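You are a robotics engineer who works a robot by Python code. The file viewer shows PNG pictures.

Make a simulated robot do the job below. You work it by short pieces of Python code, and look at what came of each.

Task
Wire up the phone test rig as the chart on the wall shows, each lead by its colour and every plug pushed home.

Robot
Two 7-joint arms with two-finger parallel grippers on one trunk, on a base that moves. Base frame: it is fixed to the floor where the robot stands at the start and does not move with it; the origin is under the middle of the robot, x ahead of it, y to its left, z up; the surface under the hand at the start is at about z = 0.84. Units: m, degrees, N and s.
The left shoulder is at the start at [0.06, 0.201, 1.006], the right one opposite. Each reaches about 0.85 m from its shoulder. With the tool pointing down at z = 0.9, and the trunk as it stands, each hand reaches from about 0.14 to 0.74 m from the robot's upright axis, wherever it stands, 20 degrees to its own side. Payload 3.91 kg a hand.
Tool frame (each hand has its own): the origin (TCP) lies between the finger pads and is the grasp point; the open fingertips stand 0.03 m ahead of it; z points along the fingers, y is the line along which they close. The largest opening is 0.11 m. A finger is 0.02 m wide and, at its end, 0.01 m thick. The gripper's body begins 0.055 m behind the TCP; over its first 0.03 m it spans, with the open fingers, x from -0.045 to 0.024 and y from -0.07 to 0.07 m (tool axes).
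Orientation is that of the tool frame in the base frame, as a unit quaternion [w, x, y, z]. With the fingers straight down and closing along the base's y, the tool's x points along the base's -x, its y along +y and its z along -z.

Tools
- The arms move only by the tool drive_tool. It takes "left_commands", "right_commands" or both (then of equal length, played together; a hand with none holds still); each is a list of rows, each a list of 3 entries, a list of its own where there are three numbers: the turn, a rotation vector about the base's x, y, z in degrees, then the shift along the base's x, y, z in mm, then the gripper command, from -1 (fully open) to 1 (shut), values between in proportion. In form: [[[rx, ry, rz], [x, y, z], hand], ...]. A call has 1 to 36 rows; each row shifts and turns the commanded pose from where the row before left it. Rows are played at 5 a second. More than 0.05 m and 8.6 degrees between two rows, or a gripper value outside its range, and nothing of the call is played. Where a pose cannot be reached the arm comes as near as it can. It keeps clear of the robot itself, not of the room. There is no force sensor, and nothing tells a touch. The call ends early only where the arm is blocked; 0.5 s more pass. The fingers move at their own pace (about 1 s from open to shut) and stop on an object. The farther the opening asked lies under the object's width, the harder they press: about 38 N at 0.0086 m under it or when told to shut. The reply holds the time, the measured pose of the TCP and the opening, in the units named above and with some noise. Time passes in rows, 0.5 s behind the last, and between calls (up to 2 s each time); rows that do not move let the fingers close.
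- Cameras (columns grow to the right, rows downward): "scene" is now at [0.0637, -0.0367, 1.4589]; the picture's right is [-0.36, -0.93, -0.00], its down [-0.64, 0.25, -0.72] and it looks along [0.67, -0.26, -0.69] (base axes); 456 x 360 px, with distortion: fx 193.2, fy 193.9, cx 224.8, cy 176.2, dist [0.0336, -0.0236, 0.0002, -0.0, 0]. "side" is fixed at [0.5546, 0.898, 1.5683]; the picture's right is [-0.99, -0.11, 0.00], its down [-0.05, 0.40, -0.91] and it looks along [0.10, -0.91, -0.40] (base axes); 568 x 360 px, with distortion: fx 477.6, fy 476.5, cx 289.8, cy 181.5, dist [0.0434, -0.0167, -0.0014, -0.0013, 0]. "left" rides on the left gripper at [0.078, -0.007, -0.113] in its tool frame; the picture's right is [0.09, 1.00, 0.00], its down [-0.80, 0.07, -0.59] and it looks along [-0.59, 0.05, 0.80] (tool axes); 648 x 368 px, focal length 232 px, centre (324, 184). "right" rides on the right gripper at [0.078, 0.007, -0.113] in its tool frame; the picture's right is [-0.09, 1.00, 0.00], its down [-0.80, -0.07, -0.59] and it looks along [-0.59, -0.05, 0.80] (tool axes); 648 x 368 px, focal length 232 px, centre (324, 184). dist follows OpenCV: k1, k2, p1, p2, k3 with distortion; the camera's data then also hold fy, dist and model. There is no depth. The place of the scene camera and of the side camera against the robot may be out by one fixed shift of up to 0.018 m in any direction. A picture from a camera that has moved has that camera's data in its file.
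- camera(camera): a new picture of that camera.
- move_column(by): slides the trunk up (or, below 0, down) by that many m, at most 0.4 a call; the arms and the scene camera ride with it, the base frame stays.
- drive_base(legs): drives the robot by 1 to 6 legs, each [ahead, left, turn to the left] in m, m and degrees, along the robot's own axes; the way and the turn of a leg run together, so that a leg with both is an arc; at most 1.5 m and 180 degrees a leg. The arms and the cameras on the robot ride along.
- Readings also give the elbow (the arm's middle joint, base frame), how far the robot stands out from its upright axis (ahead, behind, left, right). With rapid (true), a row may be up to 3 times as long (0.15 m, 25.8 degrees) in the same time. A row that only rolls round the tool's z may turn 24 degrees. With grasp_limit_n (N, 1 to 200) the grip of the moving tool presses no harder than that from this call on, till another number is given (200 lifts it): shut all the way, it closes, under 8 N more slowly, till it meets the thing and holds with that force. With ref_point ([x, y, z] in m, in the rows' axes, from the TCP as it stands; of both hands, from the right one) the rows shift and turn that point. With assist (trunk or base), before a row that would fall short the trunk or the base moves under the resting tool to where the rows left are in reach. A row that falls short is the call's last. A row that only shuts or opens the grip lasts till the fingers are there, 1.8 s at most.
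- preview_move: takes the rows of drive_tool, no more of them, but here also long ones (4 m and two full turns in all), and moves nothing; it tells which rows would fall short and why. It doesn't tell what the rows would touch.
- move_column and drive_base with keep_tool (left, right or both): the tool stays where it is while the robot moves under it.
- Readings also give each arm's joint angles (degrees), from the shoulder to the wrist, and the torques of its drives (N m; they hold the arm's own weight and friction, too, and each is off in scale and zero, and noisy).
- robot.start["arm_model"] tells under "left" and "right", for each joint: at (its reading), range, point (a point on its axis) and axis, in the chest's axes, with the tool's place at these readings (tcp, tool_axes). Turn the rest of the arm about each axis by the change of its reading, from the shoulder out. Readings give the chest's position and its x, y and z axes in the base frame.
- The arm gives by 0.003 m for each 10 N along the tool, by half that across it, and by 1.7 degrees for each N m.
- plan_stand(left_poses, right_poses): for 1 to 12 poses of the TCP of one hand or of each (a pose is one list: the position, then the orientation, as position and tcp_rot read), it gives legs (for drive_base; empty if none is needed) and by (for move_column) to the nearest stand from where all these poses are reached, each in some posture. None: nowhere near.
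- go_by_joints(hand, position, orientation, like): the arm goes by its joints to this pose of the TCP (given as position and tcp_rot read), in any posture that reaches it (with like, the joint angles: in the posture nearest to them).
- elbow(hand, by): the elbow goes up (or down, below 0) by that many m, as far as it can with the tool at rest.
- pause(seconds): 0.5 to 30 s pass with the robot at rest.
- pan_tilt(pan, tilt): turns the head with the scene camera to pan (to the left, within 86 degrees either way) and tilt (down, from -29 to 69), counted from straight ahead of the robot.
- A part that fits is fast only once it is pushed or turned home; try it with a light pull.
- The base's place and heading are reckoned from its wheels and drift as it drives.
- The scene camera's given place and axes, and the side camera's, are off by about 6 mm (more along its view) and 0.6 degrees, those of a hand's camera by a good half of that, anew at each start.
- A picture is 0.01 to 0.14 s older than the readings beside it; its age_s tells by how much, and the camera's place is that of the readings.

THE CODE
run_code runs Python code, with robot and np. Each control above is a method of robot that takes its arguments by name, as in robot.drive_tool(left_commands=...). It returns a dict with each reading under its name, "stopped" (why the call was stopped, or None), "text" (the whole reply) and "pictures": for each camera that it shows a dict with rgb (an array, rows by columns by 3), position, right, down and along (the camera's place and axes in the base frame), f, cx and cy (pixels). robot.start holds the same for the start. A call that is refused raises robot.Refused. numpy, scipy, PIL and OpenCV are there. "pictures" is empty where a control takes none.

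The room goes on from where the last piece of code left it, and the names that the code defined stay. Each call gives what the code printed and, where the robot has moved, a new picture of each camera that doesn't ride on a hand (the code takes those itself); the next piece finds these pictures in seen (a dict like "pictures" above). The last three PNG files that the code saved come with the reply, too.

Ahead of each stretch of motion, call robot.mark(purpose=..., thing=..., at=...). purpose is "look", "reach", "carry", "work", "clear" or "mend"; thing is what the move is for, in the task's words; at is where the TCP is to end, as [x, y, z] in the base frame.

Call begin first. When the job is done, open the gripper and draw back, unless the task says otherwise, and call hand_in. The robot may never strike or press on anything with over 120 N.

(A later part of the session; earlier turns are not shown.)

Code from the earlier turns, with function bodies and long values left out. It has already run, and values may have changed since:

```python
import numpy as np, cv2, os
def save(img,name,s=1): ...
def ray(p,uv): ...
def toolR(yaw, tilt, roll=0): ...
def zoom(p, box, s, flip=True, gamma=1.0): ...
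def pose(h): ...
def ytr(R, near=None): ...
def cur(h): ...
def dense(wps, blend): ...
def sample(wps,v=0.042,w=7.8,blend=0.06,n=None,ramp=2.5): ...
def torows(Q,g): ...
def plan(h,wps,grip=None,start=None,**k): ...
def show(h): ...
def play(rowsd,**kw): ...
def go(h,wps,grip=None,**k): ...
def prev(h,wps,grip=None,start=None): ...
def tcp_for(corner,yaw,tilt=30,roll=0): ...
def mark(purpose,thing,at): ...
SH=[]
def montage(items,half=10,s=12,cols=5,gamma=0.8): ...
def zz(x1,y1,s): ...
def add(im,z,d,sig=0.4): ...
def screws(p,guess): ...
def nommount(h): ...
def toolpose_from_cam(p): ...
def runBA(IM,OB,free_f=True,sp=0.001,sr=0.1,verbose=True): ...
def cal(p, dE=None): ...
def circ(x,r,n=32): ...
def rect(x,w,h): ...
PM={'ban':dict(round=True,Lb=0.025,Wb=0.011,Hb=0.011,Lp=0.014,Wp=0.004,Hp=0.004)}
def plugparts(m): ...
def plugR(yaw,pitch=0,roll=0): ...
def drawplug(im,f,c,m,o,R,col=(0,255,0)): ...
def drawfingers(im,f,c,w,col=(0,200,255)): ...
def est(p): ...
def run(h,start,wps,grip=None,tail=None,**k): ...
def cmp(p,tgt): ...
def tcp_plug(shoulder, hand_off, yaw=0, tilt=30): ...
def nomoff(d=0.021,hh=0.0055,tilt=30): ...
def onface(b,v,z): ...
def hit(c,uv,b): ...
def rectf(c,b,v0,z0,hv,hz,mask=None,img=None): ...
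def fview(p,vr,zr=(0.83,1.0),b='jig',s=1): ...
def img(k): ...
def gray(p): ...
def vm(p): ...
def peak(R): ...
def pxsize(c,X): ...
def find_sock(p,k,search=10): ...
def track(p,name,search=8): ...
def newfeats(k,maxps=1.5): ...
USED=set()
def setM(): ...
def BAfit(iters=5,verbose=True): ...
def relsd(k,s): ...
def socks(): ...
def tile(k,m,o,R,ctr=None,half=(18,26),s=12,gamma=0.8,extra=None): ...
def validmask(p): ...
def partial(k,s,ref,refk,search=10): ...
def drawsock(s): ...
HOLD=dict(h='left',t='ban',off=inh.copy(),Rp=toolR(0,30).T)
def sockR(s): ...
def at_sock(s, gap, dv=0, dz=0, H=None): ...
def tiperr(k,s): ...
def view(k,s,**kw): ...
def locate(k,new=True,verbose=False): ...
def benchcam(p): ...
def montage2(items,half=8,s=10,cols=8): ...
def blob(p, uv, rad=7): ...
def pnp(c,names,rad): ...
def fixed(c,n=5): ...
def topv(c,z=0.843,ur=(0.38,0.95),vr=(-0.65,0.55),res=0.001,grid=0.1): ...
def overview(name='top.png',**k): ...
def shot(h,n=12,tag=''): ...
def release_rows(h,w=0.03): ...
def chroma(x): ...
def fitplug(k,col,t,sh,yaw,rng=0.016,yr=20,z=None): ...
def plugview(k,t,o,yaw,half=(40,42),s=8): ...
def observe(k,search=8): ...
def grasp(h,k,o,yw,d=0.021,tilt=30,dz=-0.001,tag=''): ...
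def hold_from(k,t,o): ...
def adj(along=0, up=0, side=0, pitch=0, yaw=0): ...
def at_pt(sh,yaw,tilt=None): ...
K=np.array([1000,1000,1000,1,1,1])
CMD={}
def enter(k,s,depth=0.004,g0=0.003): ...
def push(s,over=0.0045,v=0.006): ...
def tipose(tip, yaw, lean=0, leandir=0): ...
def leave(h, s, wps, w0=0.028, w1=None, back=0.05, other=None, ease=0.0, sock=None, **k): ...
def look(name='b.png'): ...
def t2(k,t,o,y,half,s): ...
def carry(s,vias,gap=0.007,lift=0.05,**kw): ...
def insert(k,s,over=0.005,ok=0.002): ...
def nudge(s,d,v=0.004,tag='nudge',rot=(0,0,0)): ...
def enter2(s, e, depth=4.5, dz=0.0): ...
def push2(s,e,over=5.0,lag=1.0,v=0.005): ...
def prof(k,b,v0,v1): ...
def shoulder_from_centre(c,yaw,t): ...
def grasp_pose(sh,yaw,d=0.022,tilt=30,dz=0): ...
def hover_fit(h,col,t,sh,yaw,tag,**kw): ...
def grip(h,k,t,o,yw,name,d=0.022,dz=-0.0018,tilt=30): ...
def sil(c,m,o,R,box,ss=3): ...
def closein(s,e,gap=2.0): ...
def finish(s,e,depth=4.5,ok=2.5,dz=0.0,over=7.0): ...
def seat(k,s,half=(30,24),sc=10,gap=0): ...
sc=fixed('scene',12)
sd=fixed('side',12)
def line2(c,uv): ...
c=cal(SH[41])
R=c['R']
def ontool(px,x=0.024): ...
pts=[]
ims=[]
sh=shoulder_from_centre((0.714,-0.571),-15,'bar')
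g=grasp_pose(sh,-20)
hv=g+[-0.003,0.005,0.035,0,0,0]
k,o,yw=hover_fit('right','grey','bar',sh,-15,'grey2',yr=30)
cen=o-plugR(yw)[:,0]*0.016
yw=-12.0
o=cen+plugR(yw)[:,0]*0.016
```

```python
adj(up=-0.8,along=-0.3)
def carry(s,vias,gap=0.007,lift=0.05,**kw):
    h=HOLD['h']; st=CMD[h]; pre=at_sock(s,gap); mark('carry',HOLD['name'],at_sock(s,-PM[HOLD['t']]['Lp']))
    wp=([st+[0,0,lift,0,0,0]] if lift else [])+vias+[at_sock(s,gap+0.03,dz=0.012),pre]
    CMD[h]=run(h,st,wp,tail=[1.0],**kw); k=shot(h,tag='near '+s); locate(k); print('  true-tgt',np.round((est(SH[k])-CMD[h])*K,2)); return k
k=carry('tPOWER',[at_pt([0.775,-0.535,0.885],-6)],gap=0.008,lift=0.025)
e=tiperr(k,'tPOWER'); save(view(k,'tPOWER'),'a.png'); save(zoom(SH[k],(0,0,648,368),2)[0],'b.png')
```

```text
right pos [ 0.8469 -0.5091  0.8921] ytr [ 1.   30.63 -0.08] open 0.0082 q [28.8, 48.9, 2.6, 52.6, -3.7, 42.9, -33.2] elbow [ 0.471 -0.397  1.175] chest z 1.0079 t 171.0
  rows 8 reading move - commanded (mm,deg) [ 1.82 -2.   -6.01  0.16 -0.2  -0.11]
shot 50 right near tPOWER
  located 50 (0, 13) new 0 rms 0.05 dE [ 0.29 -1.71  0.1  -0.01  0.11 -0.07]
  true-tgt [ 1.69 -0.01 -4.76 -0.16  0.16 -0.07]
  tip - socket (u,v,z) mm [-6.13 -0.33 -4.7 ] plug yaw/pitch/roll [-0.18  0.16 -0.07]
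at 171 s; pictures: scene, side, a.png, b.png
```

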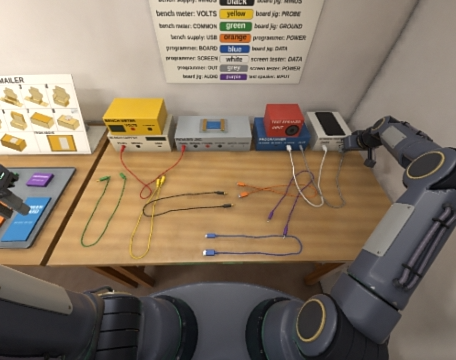

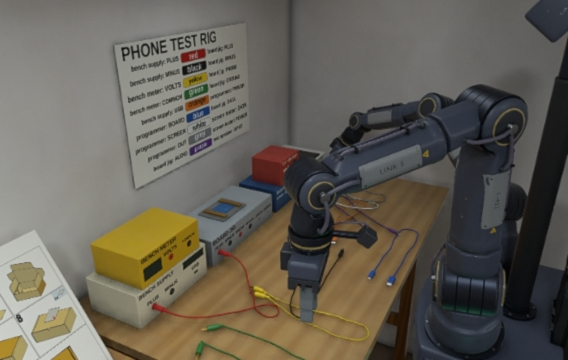

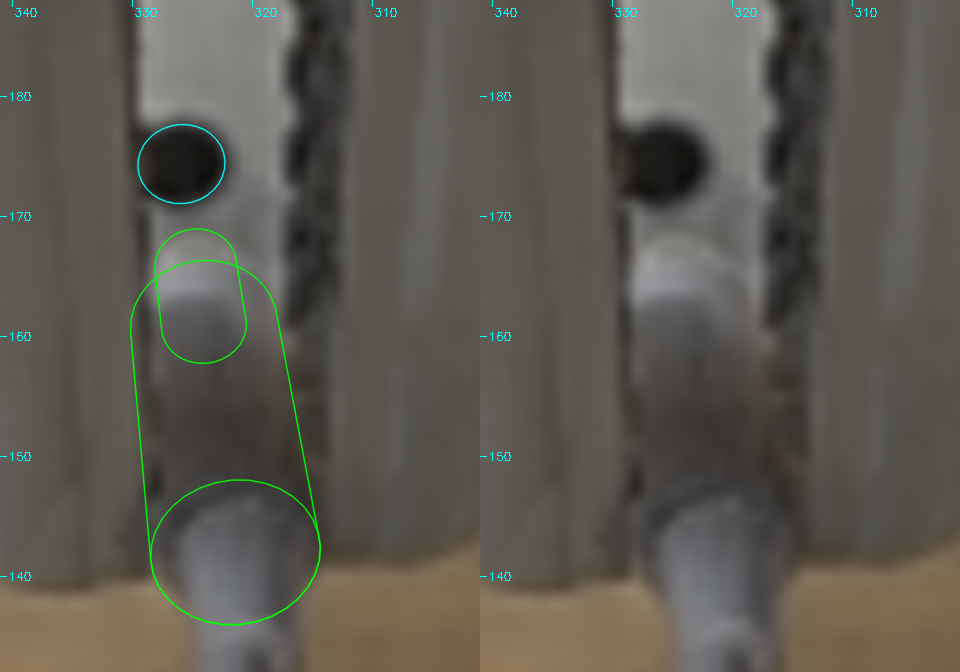

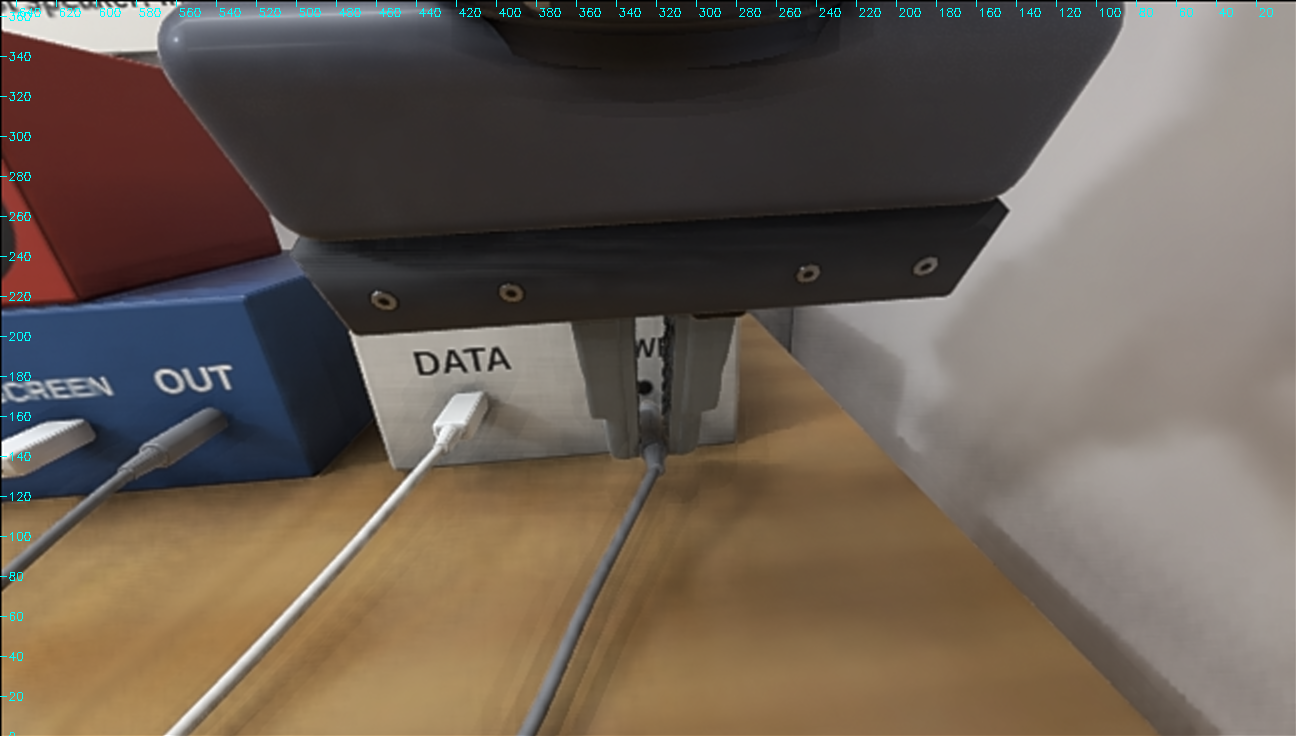

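```python
k1,e=closein('tPOWER',e); save(view(k1,'tPOWER'),'a.png')
```

```text
shot 51 right close tPOWER
  located 51 (0, 13) new 0 rms 0.04 dE [ 0.7   0.12  0.98 -0.03  0.08 -0.09]
  tip - socket (u,v,z) mm [-2.96  0.29  1.33] plug yaw/pitch/roll [-0.15 -0.37 -0.06]
at 172 s; pictures: scene, side, a.png
```

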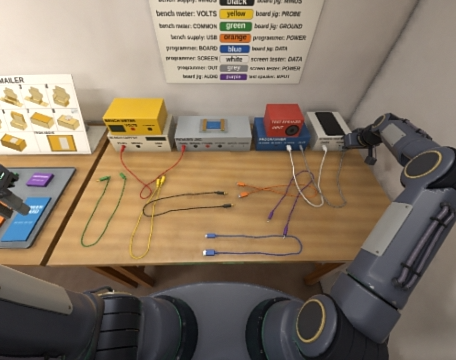

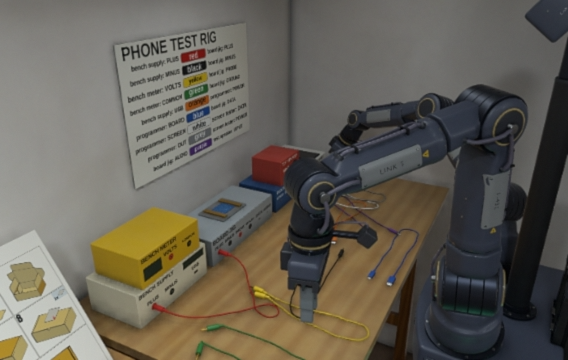

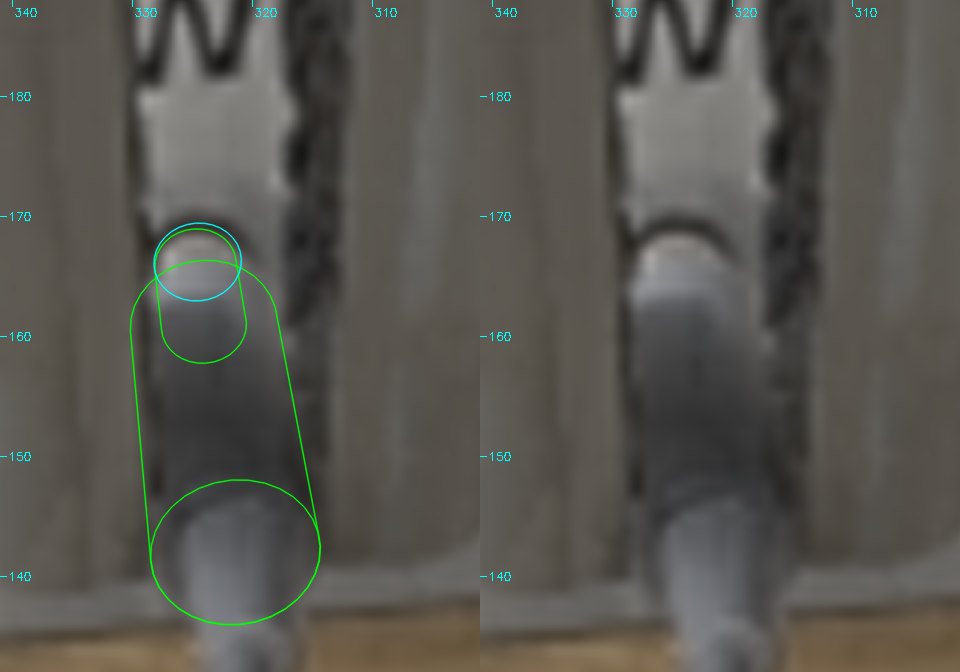

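```python
k1,k2,e=finish('tPOWER',e,depth=6.0,ok=2.5,dz=0.2,over=6.5)
```

```text
shot 52 right enter tPOWER
  located 52 (0, 10) new 0 rms 0.02 dE [ 0.14 -0.68 -0.19 -0.03  0.02 -0.01]
  dtorque [-0.85 -0.97 -0.23 -3.06  0.12 -1.31  0.04]
  tip - socket (u,v,z) mm [ 2.13  0.38 -0.62] plug yaw/pitch/roll [ 0.1  -0.84  0.21]
at 173 s; pictures: scene, side, a.png
```

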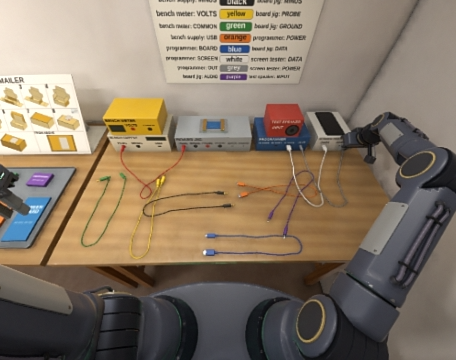

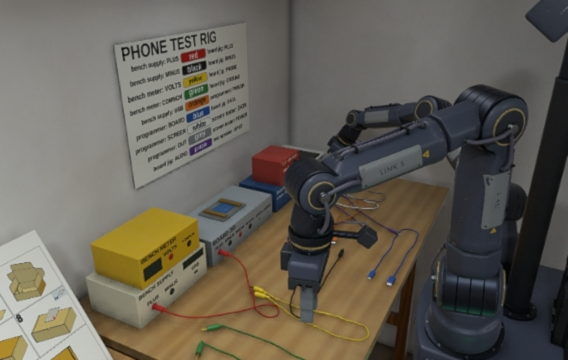

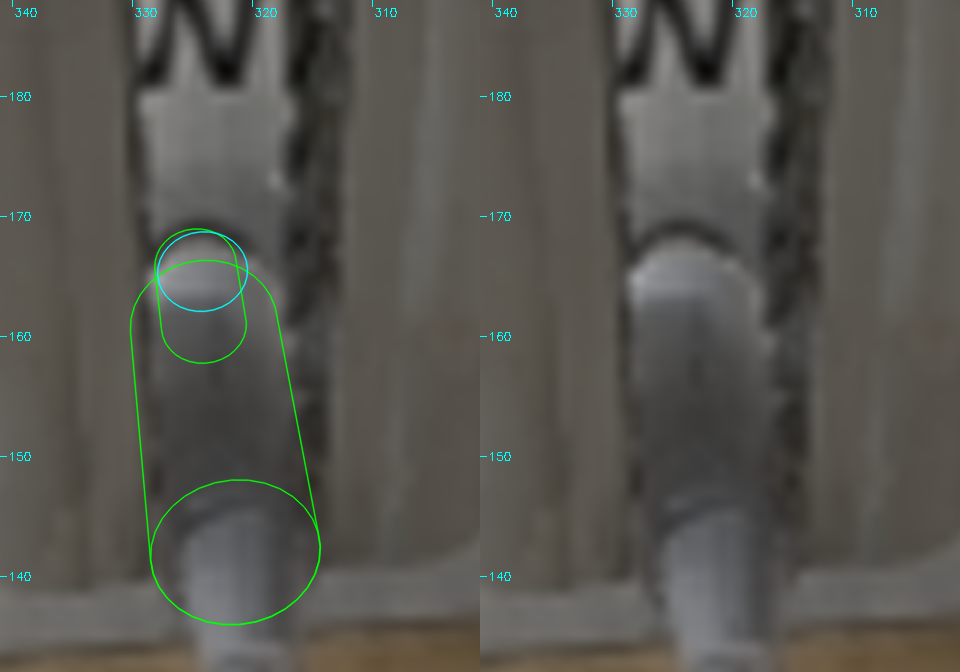

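```python
k2,e=nudge('tPOWER',(1.5,-0.3,1.3)); save(view(k2,'tPOWER'),'a.png')
```

```text
shot 53 right nudge tPOWER
  located 53 (0, 10) new 0 rms 0.02 dE [ 0.46 -0.4   0.03 -0.07  0.02  0.02]
  lag [-3.2   0.77 -4.5   0.02 -0.9   0.2 ] dtorque [-1.15 -1.92  0.24 -3.85  0.27 -1.77  0.05] q [27.7, 51.1, 2.0, 47.1, -4.2, 47.5, -32.2]
  tip - socket (u,v,z) mm [ 3.17  0.47 -0.24] plug yaw/pitch/roll [ 0.19 -1.06  0.27]
at 174 s; pictures: scene, side, a.png
```

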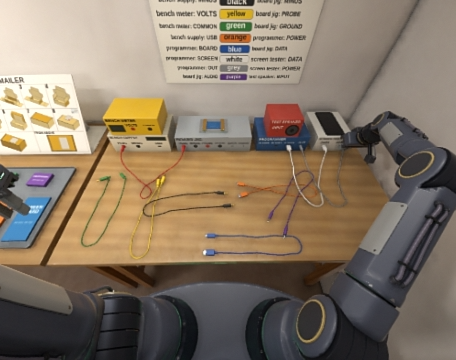

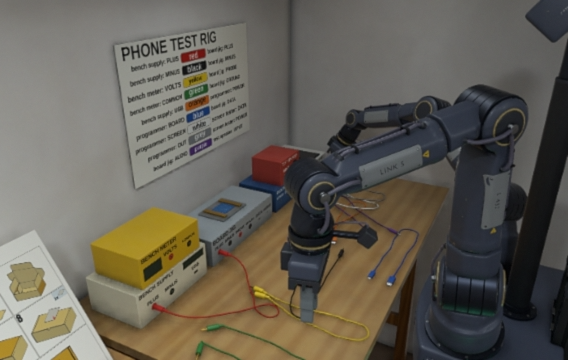

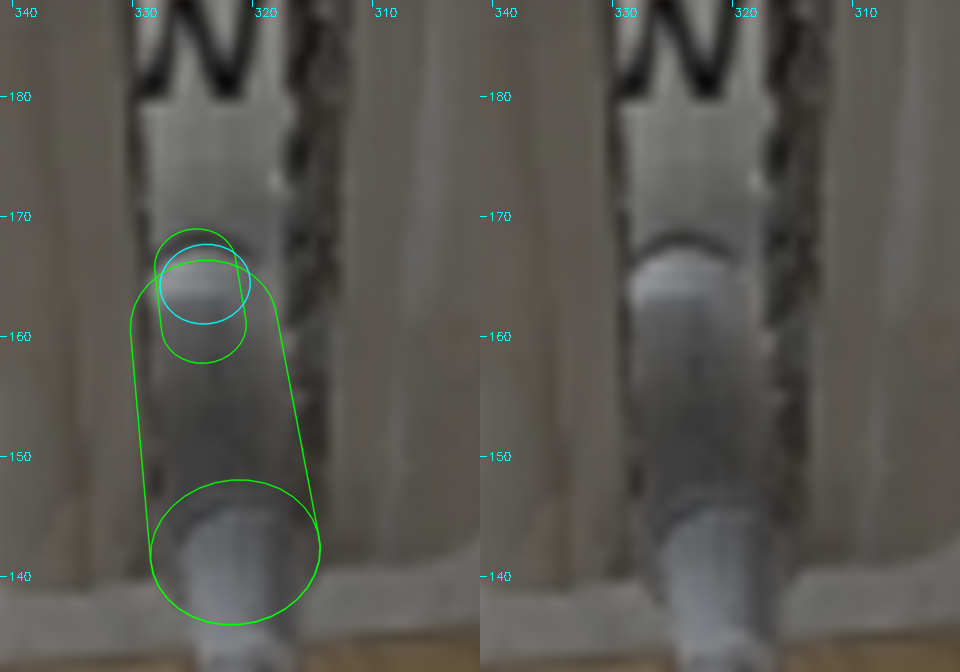

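```python
k2,e=nudge('tPOWER',(4.5,-0.3,0.3),rot=(0,0.4,0)); save(view(k2,'tPOWER'),'a.png')
```

```text
shot 54 right nudge tPOWER
  located 54 (0, 10) new 0 rms 0.01 dE [ 0.45 -0.34  0.41 -0.04  0.02  0.03]
  lag [-2.95  1.03 -4.26  0.22 -0.83 -0.01] dtorque [-1.03 -1.6   0.25 -3.07  0.23 -1.88  0.04] q [27.6, 51.9, 2.2, 45.9, -4.1, 47.5, -32.5]
  tip - socket (u,v,z) mm [8.17 0.43 0.62] plug yaw/pitch/roll [ 0.38 -0.59  0.05]
at 175 s; pictures: scene, side, a.png
```

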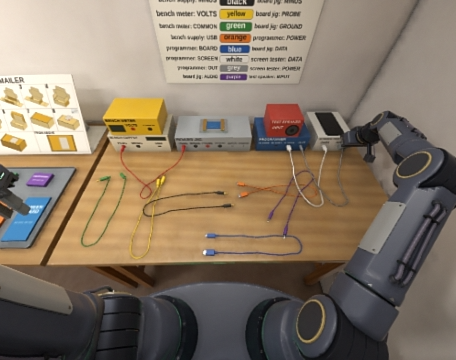

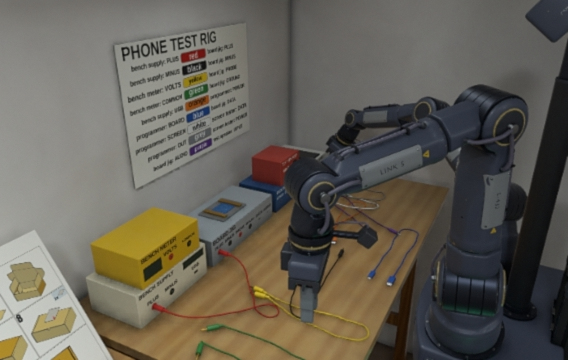

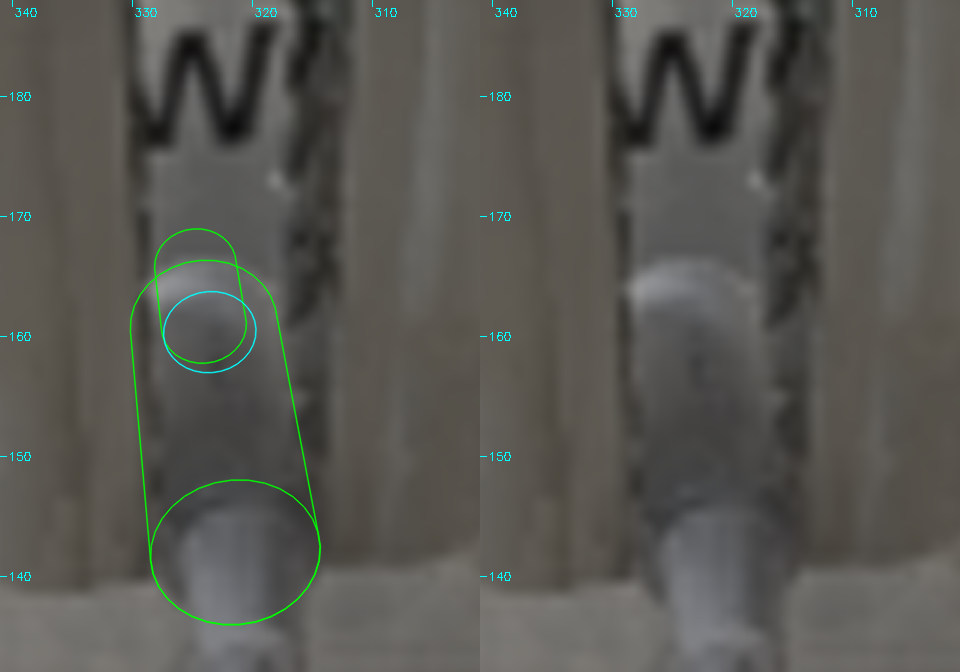

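```python
k2,e=nudge('tPOWER',(4.5,0,0)); save(view(k2,'tPOWER'),'a.png')
overview()
```

```text
shot 55 right nudge tPOWER
  located 55 (0, 10) new 0 rms 0.02 dE [-0.63 -1.18  1.58 -0.04  0.   -0.03]
  lag [-6.98  0.82 -4.    0.34 -1.35  0.23] dtorque [-2.02 -1.46  0.45 -5.93  0.37 -3.4   0.05] q [27.5, 52.5, 2.1, 44.5, -4.2, 48.9, -32.5]
  tip - socket (u,v,z) mm [8.42 0.43 0.56] plug yaw/pitch/roll [ 0.51 -1.12  0.3 ]
at 175 s; pictures: scene, side, a.png, top.png
```

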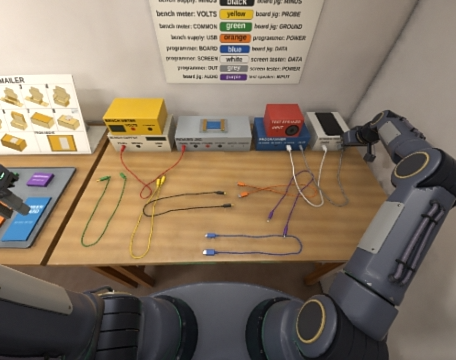

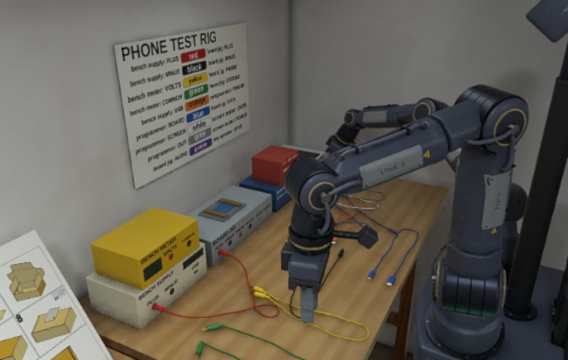

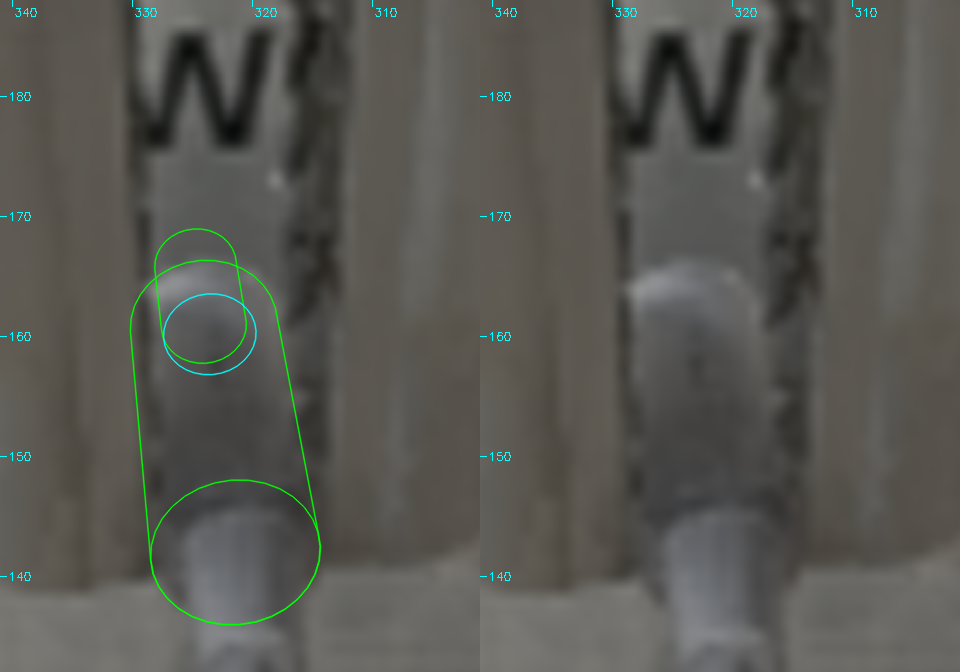

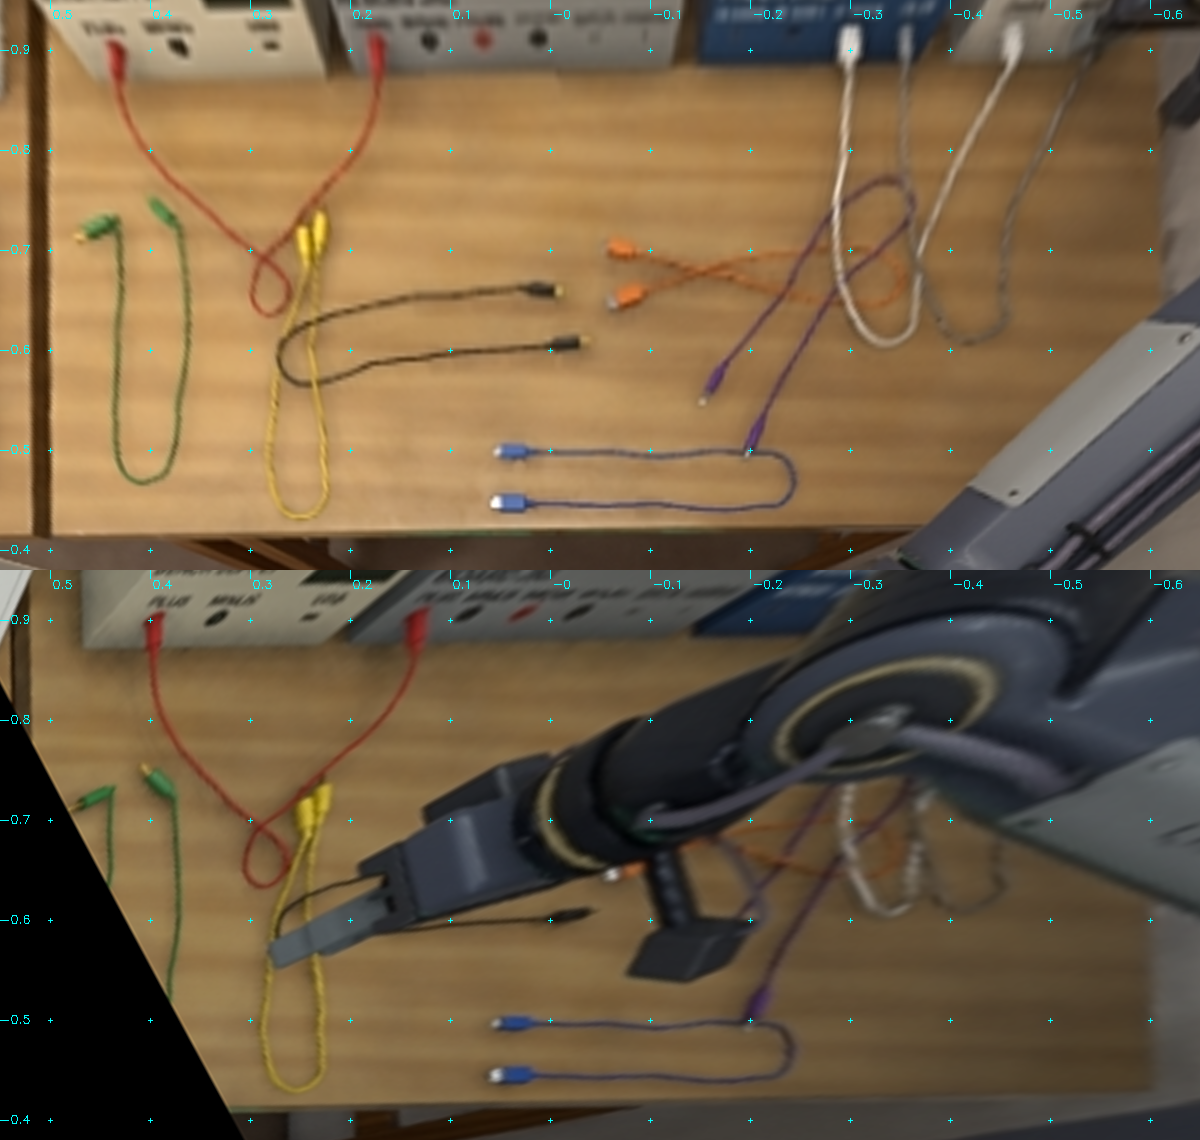

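```python
USED.add('tPOWER'); sc=fixed('scene',12)
save(topv(sc,z=0.8435,ur=(0.60,0.76),vr=(-0.22,0.04),res=0.00025,grid=0.02),'a.png')
sh=shoulder_from_centre((0.702,-0.072),80,'C'); g=grasp_pose(sh,80); hv=g+[0,0,0.035,0,0,0]
s=CMD['right']; out=s.copy(); out[:3]-=toolR(*s[3:])[:,2]*0.05
vias=[np.array([0.74,-0.42,0.975,15,30,0]),np.array([0.70,-0.20,0.965,65,30,0])]
prev('right',[out]+vias+[hv,g],start=s);
```

```text
every row is in reach
at 175 s; pictures: scene, side, a.png
```

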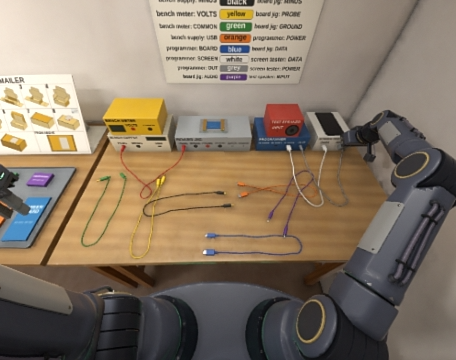

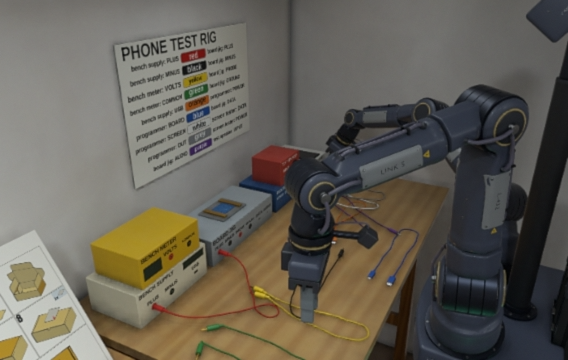

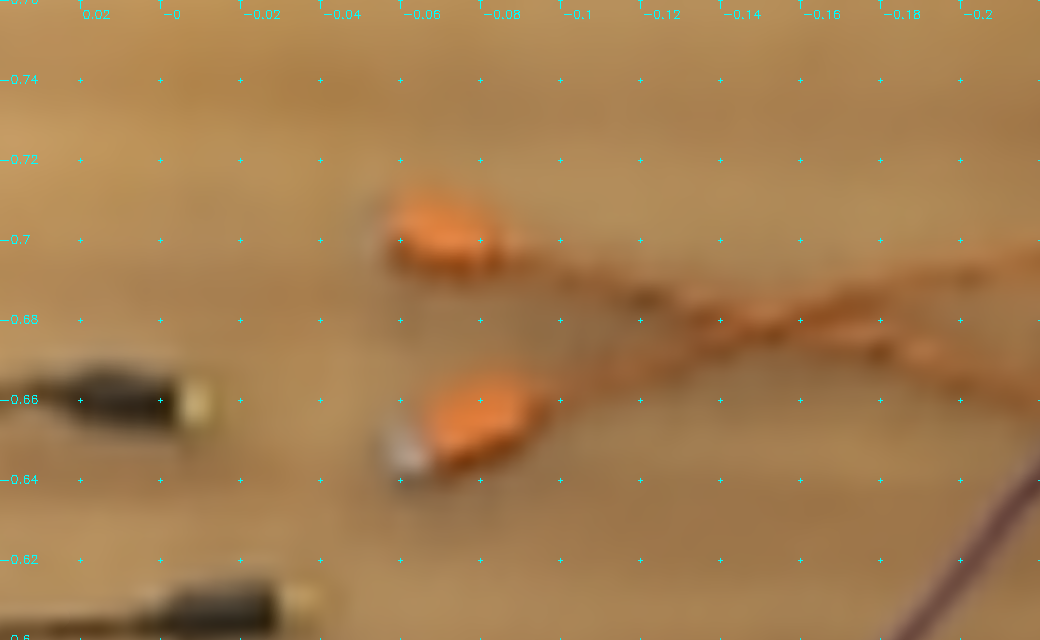

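```python
sh=shoulder_from_centre((0.701,-0.070),79,'C'); g=grasp_pose(sh,79); hv=g+[0,0,0.037,0,0,0]
mark('reach','orange lead USB-C plug',g)
leave('right',CMD['right'],vias+[hv],w0=0.026,w1=0.030,ease=0.0092)
k,o,yw=hover_fit('right','orange','C',sh,79,'orC')
```

```text
right pos [ 0.7006 -0.0848  0.9042] ytr [79.01 29.68  0.03] open 0.0304 q [10.6, 39.1, 24.2, 95.4, -9.6, 42.1, -66.1] elbow [ 0.457 -0.335  1.24 ] chest z 1.0075 t 179.6
shot 56 right hover orC
  located 56 (2, 5) new 3 rms 0.02 dE [-0.04 -0.07 -0.44 -0.07  0.02  0.01]
  plug shoulder [ 0.7022 -0.0629  0.8433] yaw 74.6 cost 321
at 180 s; pictures: scene, side, a.png, b.png
```

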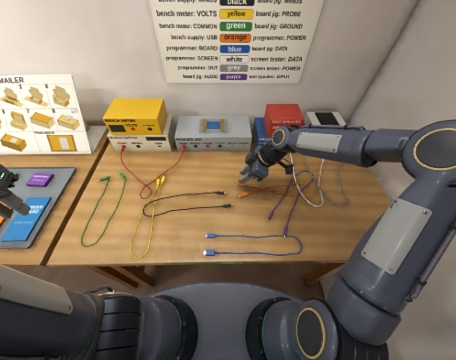

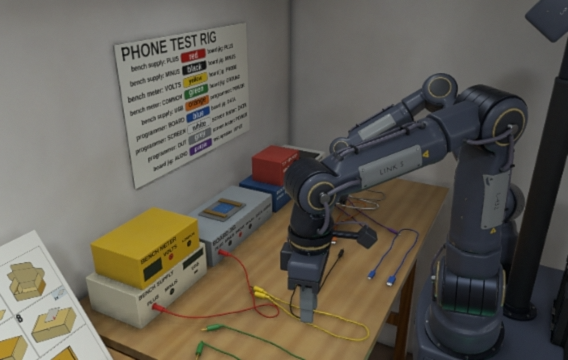

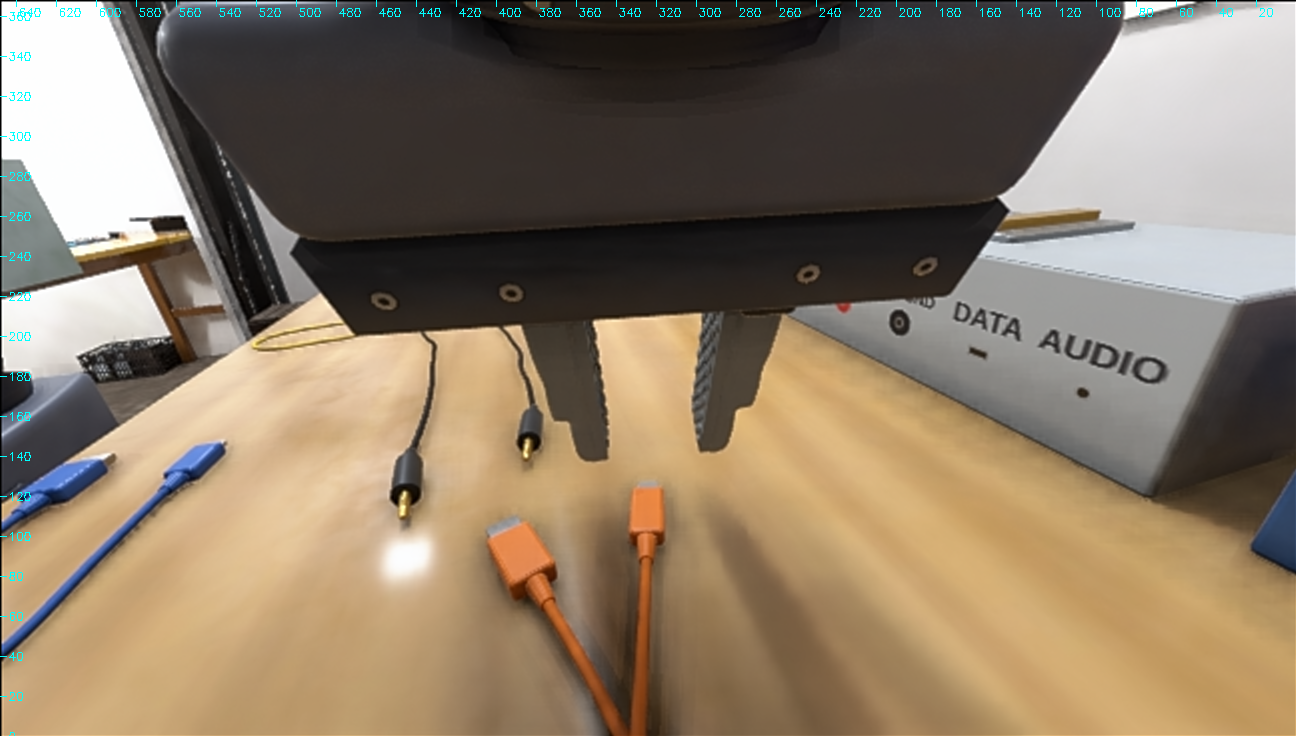

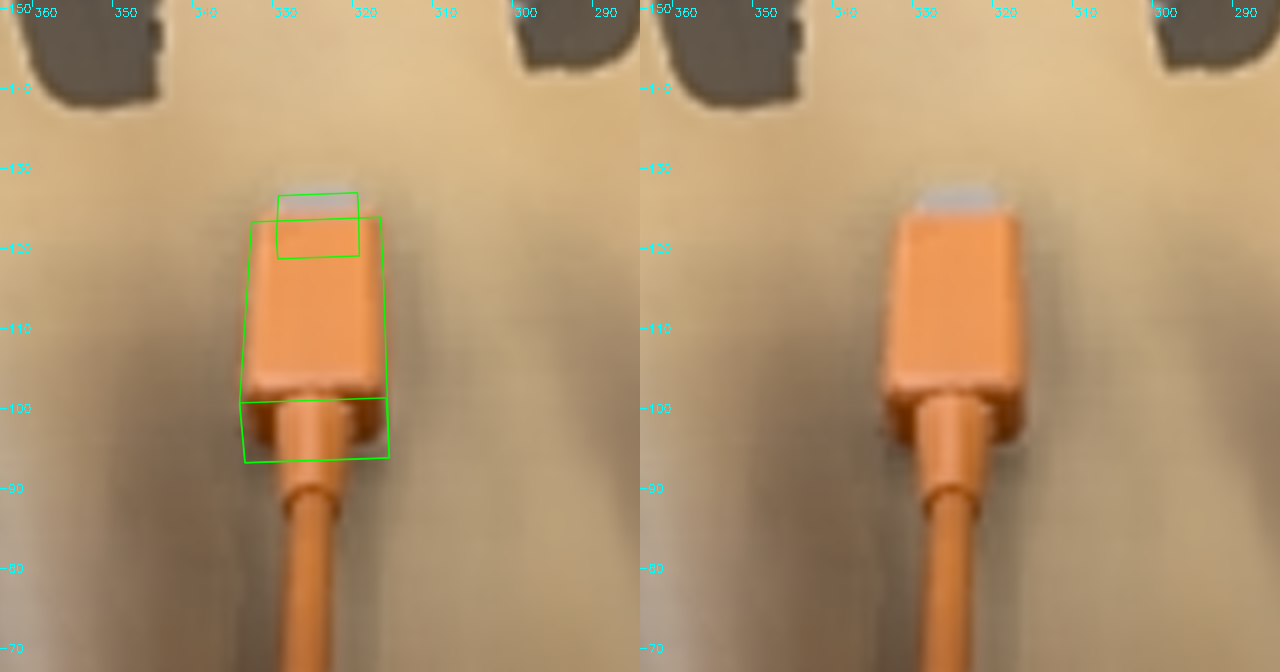

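```python
o=o+plugR(yw)[:,0]*0.0014
k2=grip('right',k,'C',o,yw,'orange lead USB-C plug',d=0.022,dz=-0.001)
```

```text
right pos [ 0.6952 -0.0886  0.8723] ytr [74.6  30.29 -0.18] open 0.0118 q [11.5, 40.6, 22.2, 99.8, -10.1, 33.8, -64.2] elbow [ 0.464 -0.338  1.233] chest z 1.0075 t 181.4
  rows 6 reading move - commanded (mm,deg) [ 0.15 -0.58  2.89 -0.    0.41 -0.02]
  torque change [ 0.22  0.81 -0.29  1.14 -0.06  0.    0.01]
shot 57 right grasp orange lead USB-C plug
  cam-tgt [-0.23 -1.22  3.18  0.03  0.3  -0.15]  read-tgt [ 0.27  0.87  2.47  0.    0.29 -0.18]
  located 57 (1, 6) new 0 rms 0.03 dE [-0.15  0.07 -1.16 -0.04  0.06  0.02]
  true-tgt [-0.37 -1.15  2.02  0.05  0.25 -0.1 ] corner above table mm 1.05 located True
  hold [23.08  0.2   2.05] tilt 30.25
at 181 s; pictures: scene, side, a.png
```

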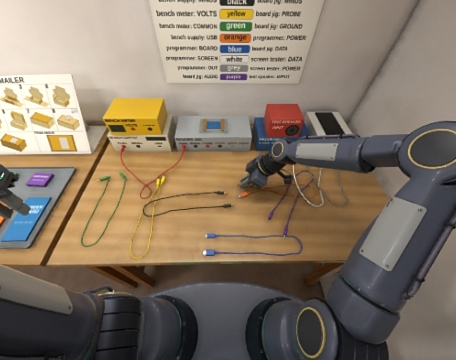

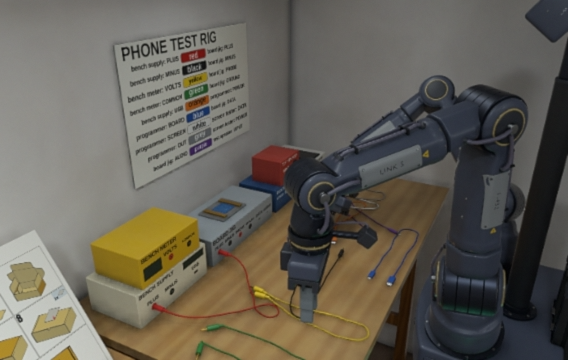

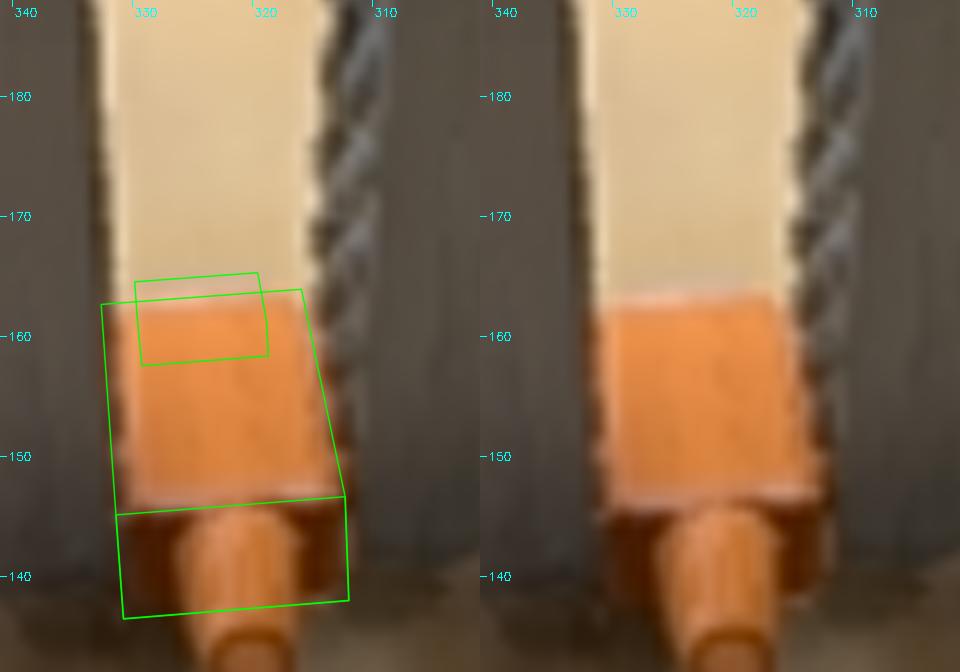

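```python
adj(along=-0.6,side=-0.3)
k=carry('pPOWER',[at_pt([0.765,-0.125,0.888],35)],gap=0.008,lift=0.035)
e=tiperr(k,'pPOWER'); save(view(k,'pPOWER'),'a.png'); save(zoom(SH[k],(0,0,648,368),2)[0],'b.png')
```

```text
right pos [ 0.8371 -0.1768  0.8996] ytr [ 0.85 30.62 -0.64] open 0.0118 q [-21.6, 46.8, -24.2, 82.5, -9.8, 24.5, 9.6] elbow [ 0.478 -0.201  1.254] chest z 1.0075 t 184.4
  rows 14 reading move - commanded (mm,deg) [-3.32  0.63 -2.09 -0.12  0.08 -0.47]
shot 58 right near pPOWER
  located 58 (4, 32) new 2 rms 0.02 dE [ 0.51  0.55 -0.38 -0.08 -0.01  0.05]
  true-tgt [-2.71  1.12  0.74 -0.08  0.33 -0.57]
  tip - socket (u,v,z) mm [-10.51   0.89   0.93] plug yaw/pitch/roll [-0.07  0.33 -0.57]
at 184 s; pictures: scene, side, a.png, b.png
```

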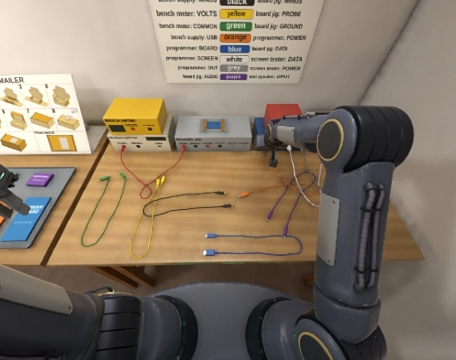

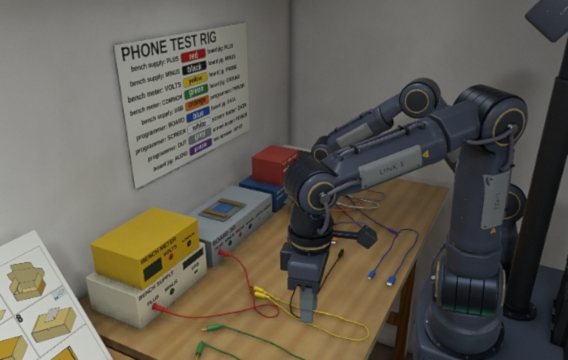

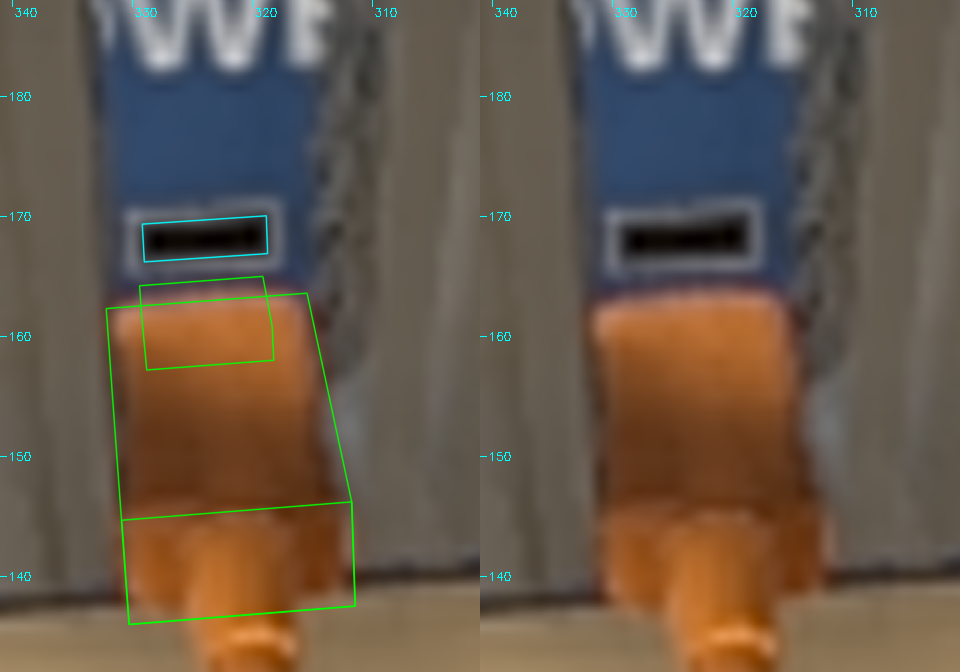

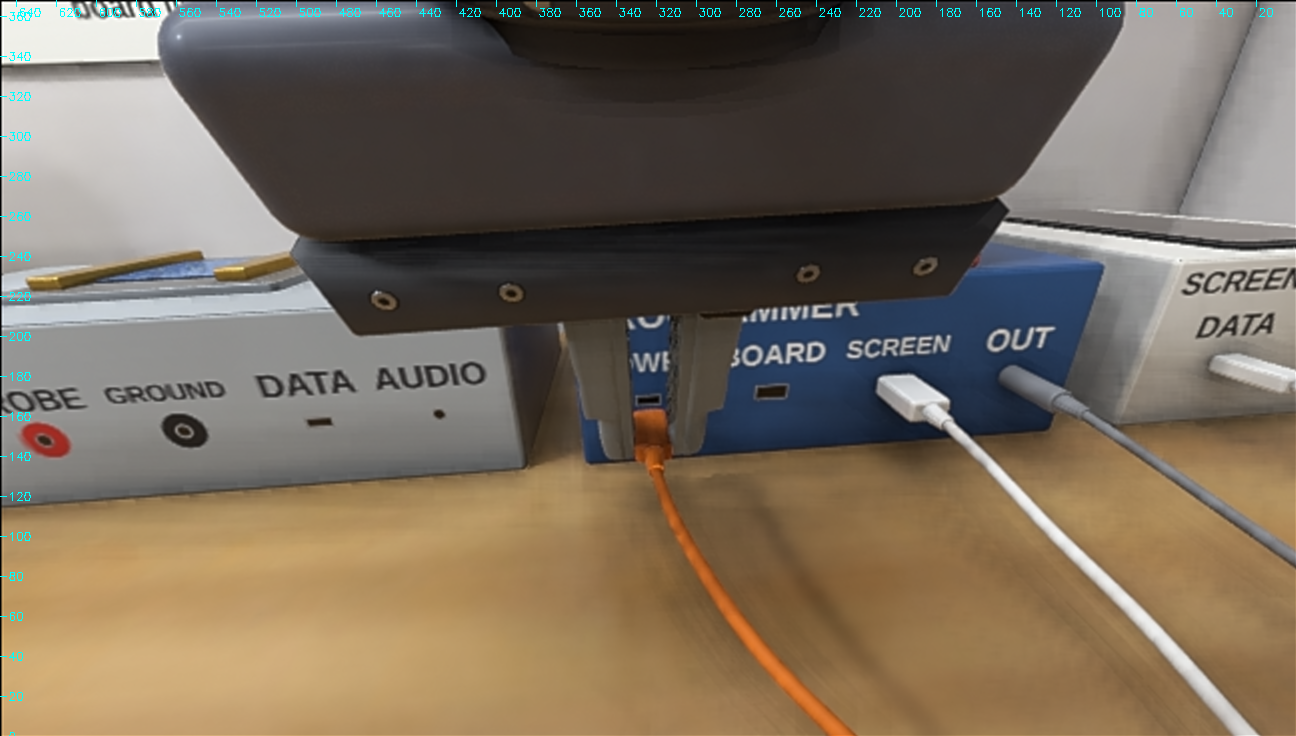

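```python
adj(along=0.2,side=0.1)
k1,e=closein('pPOWER',e); save(view(k1,'pPOWER'),'a.png')
```

```text
shot 59 right close pPOWER
  located 59 (4, 34) new 0 rms 0.02 dE [-0.16  0.81  0.14 -0.09  0.01  0.06]
  tip - socket (u,v,z) mm [-2.57 -1.22 -0.22] plug yaw/pitch/roll [-0.04 -0.23  0.35]
at 186 s; pictures: scene, side, a.png
```

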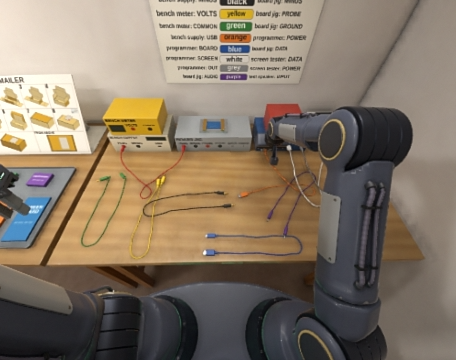

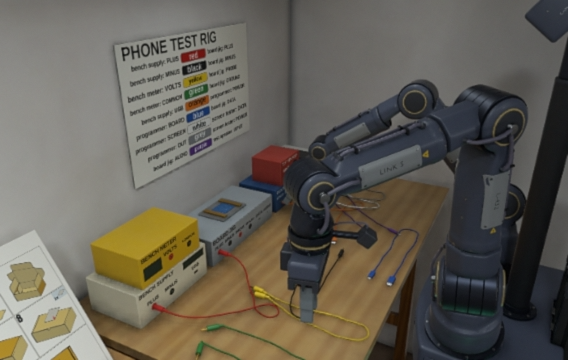

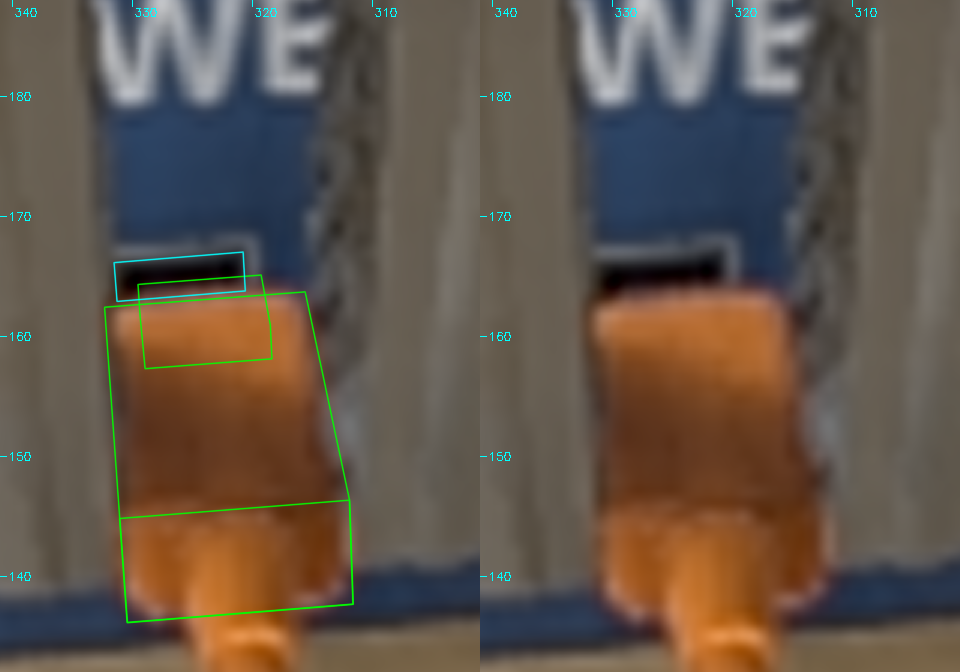

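```python
k1,e=nudge('pPOWER',(1.8,1.0,0.4),tag='align'); save(view(k1,'pPOWER'),'a.png')
```

```text
shot 60 right align pPOWER
  located 60 (4, 33) new 0 rms 0.02 dE [ 0.13  1.73  0.33 -0.05 -0.03  0.06]
  lag [-3.8  -0.13  0.98 -0.14  0.14 -0.22] dtorque [-0.43  0.87 -0.2  -0.42 -0.11 -0.05  0.03] q [-19.6, 47.7, -22.4, 79.6, -8.9, 26.5, 8.3]
  tip - socket (u,v,z) mm [-1.37  0.03  0.52] plug yaw/pitch/roll [-0.05 -0.2   0.36]
at 186 s; pictures: scene, side, a.png
```

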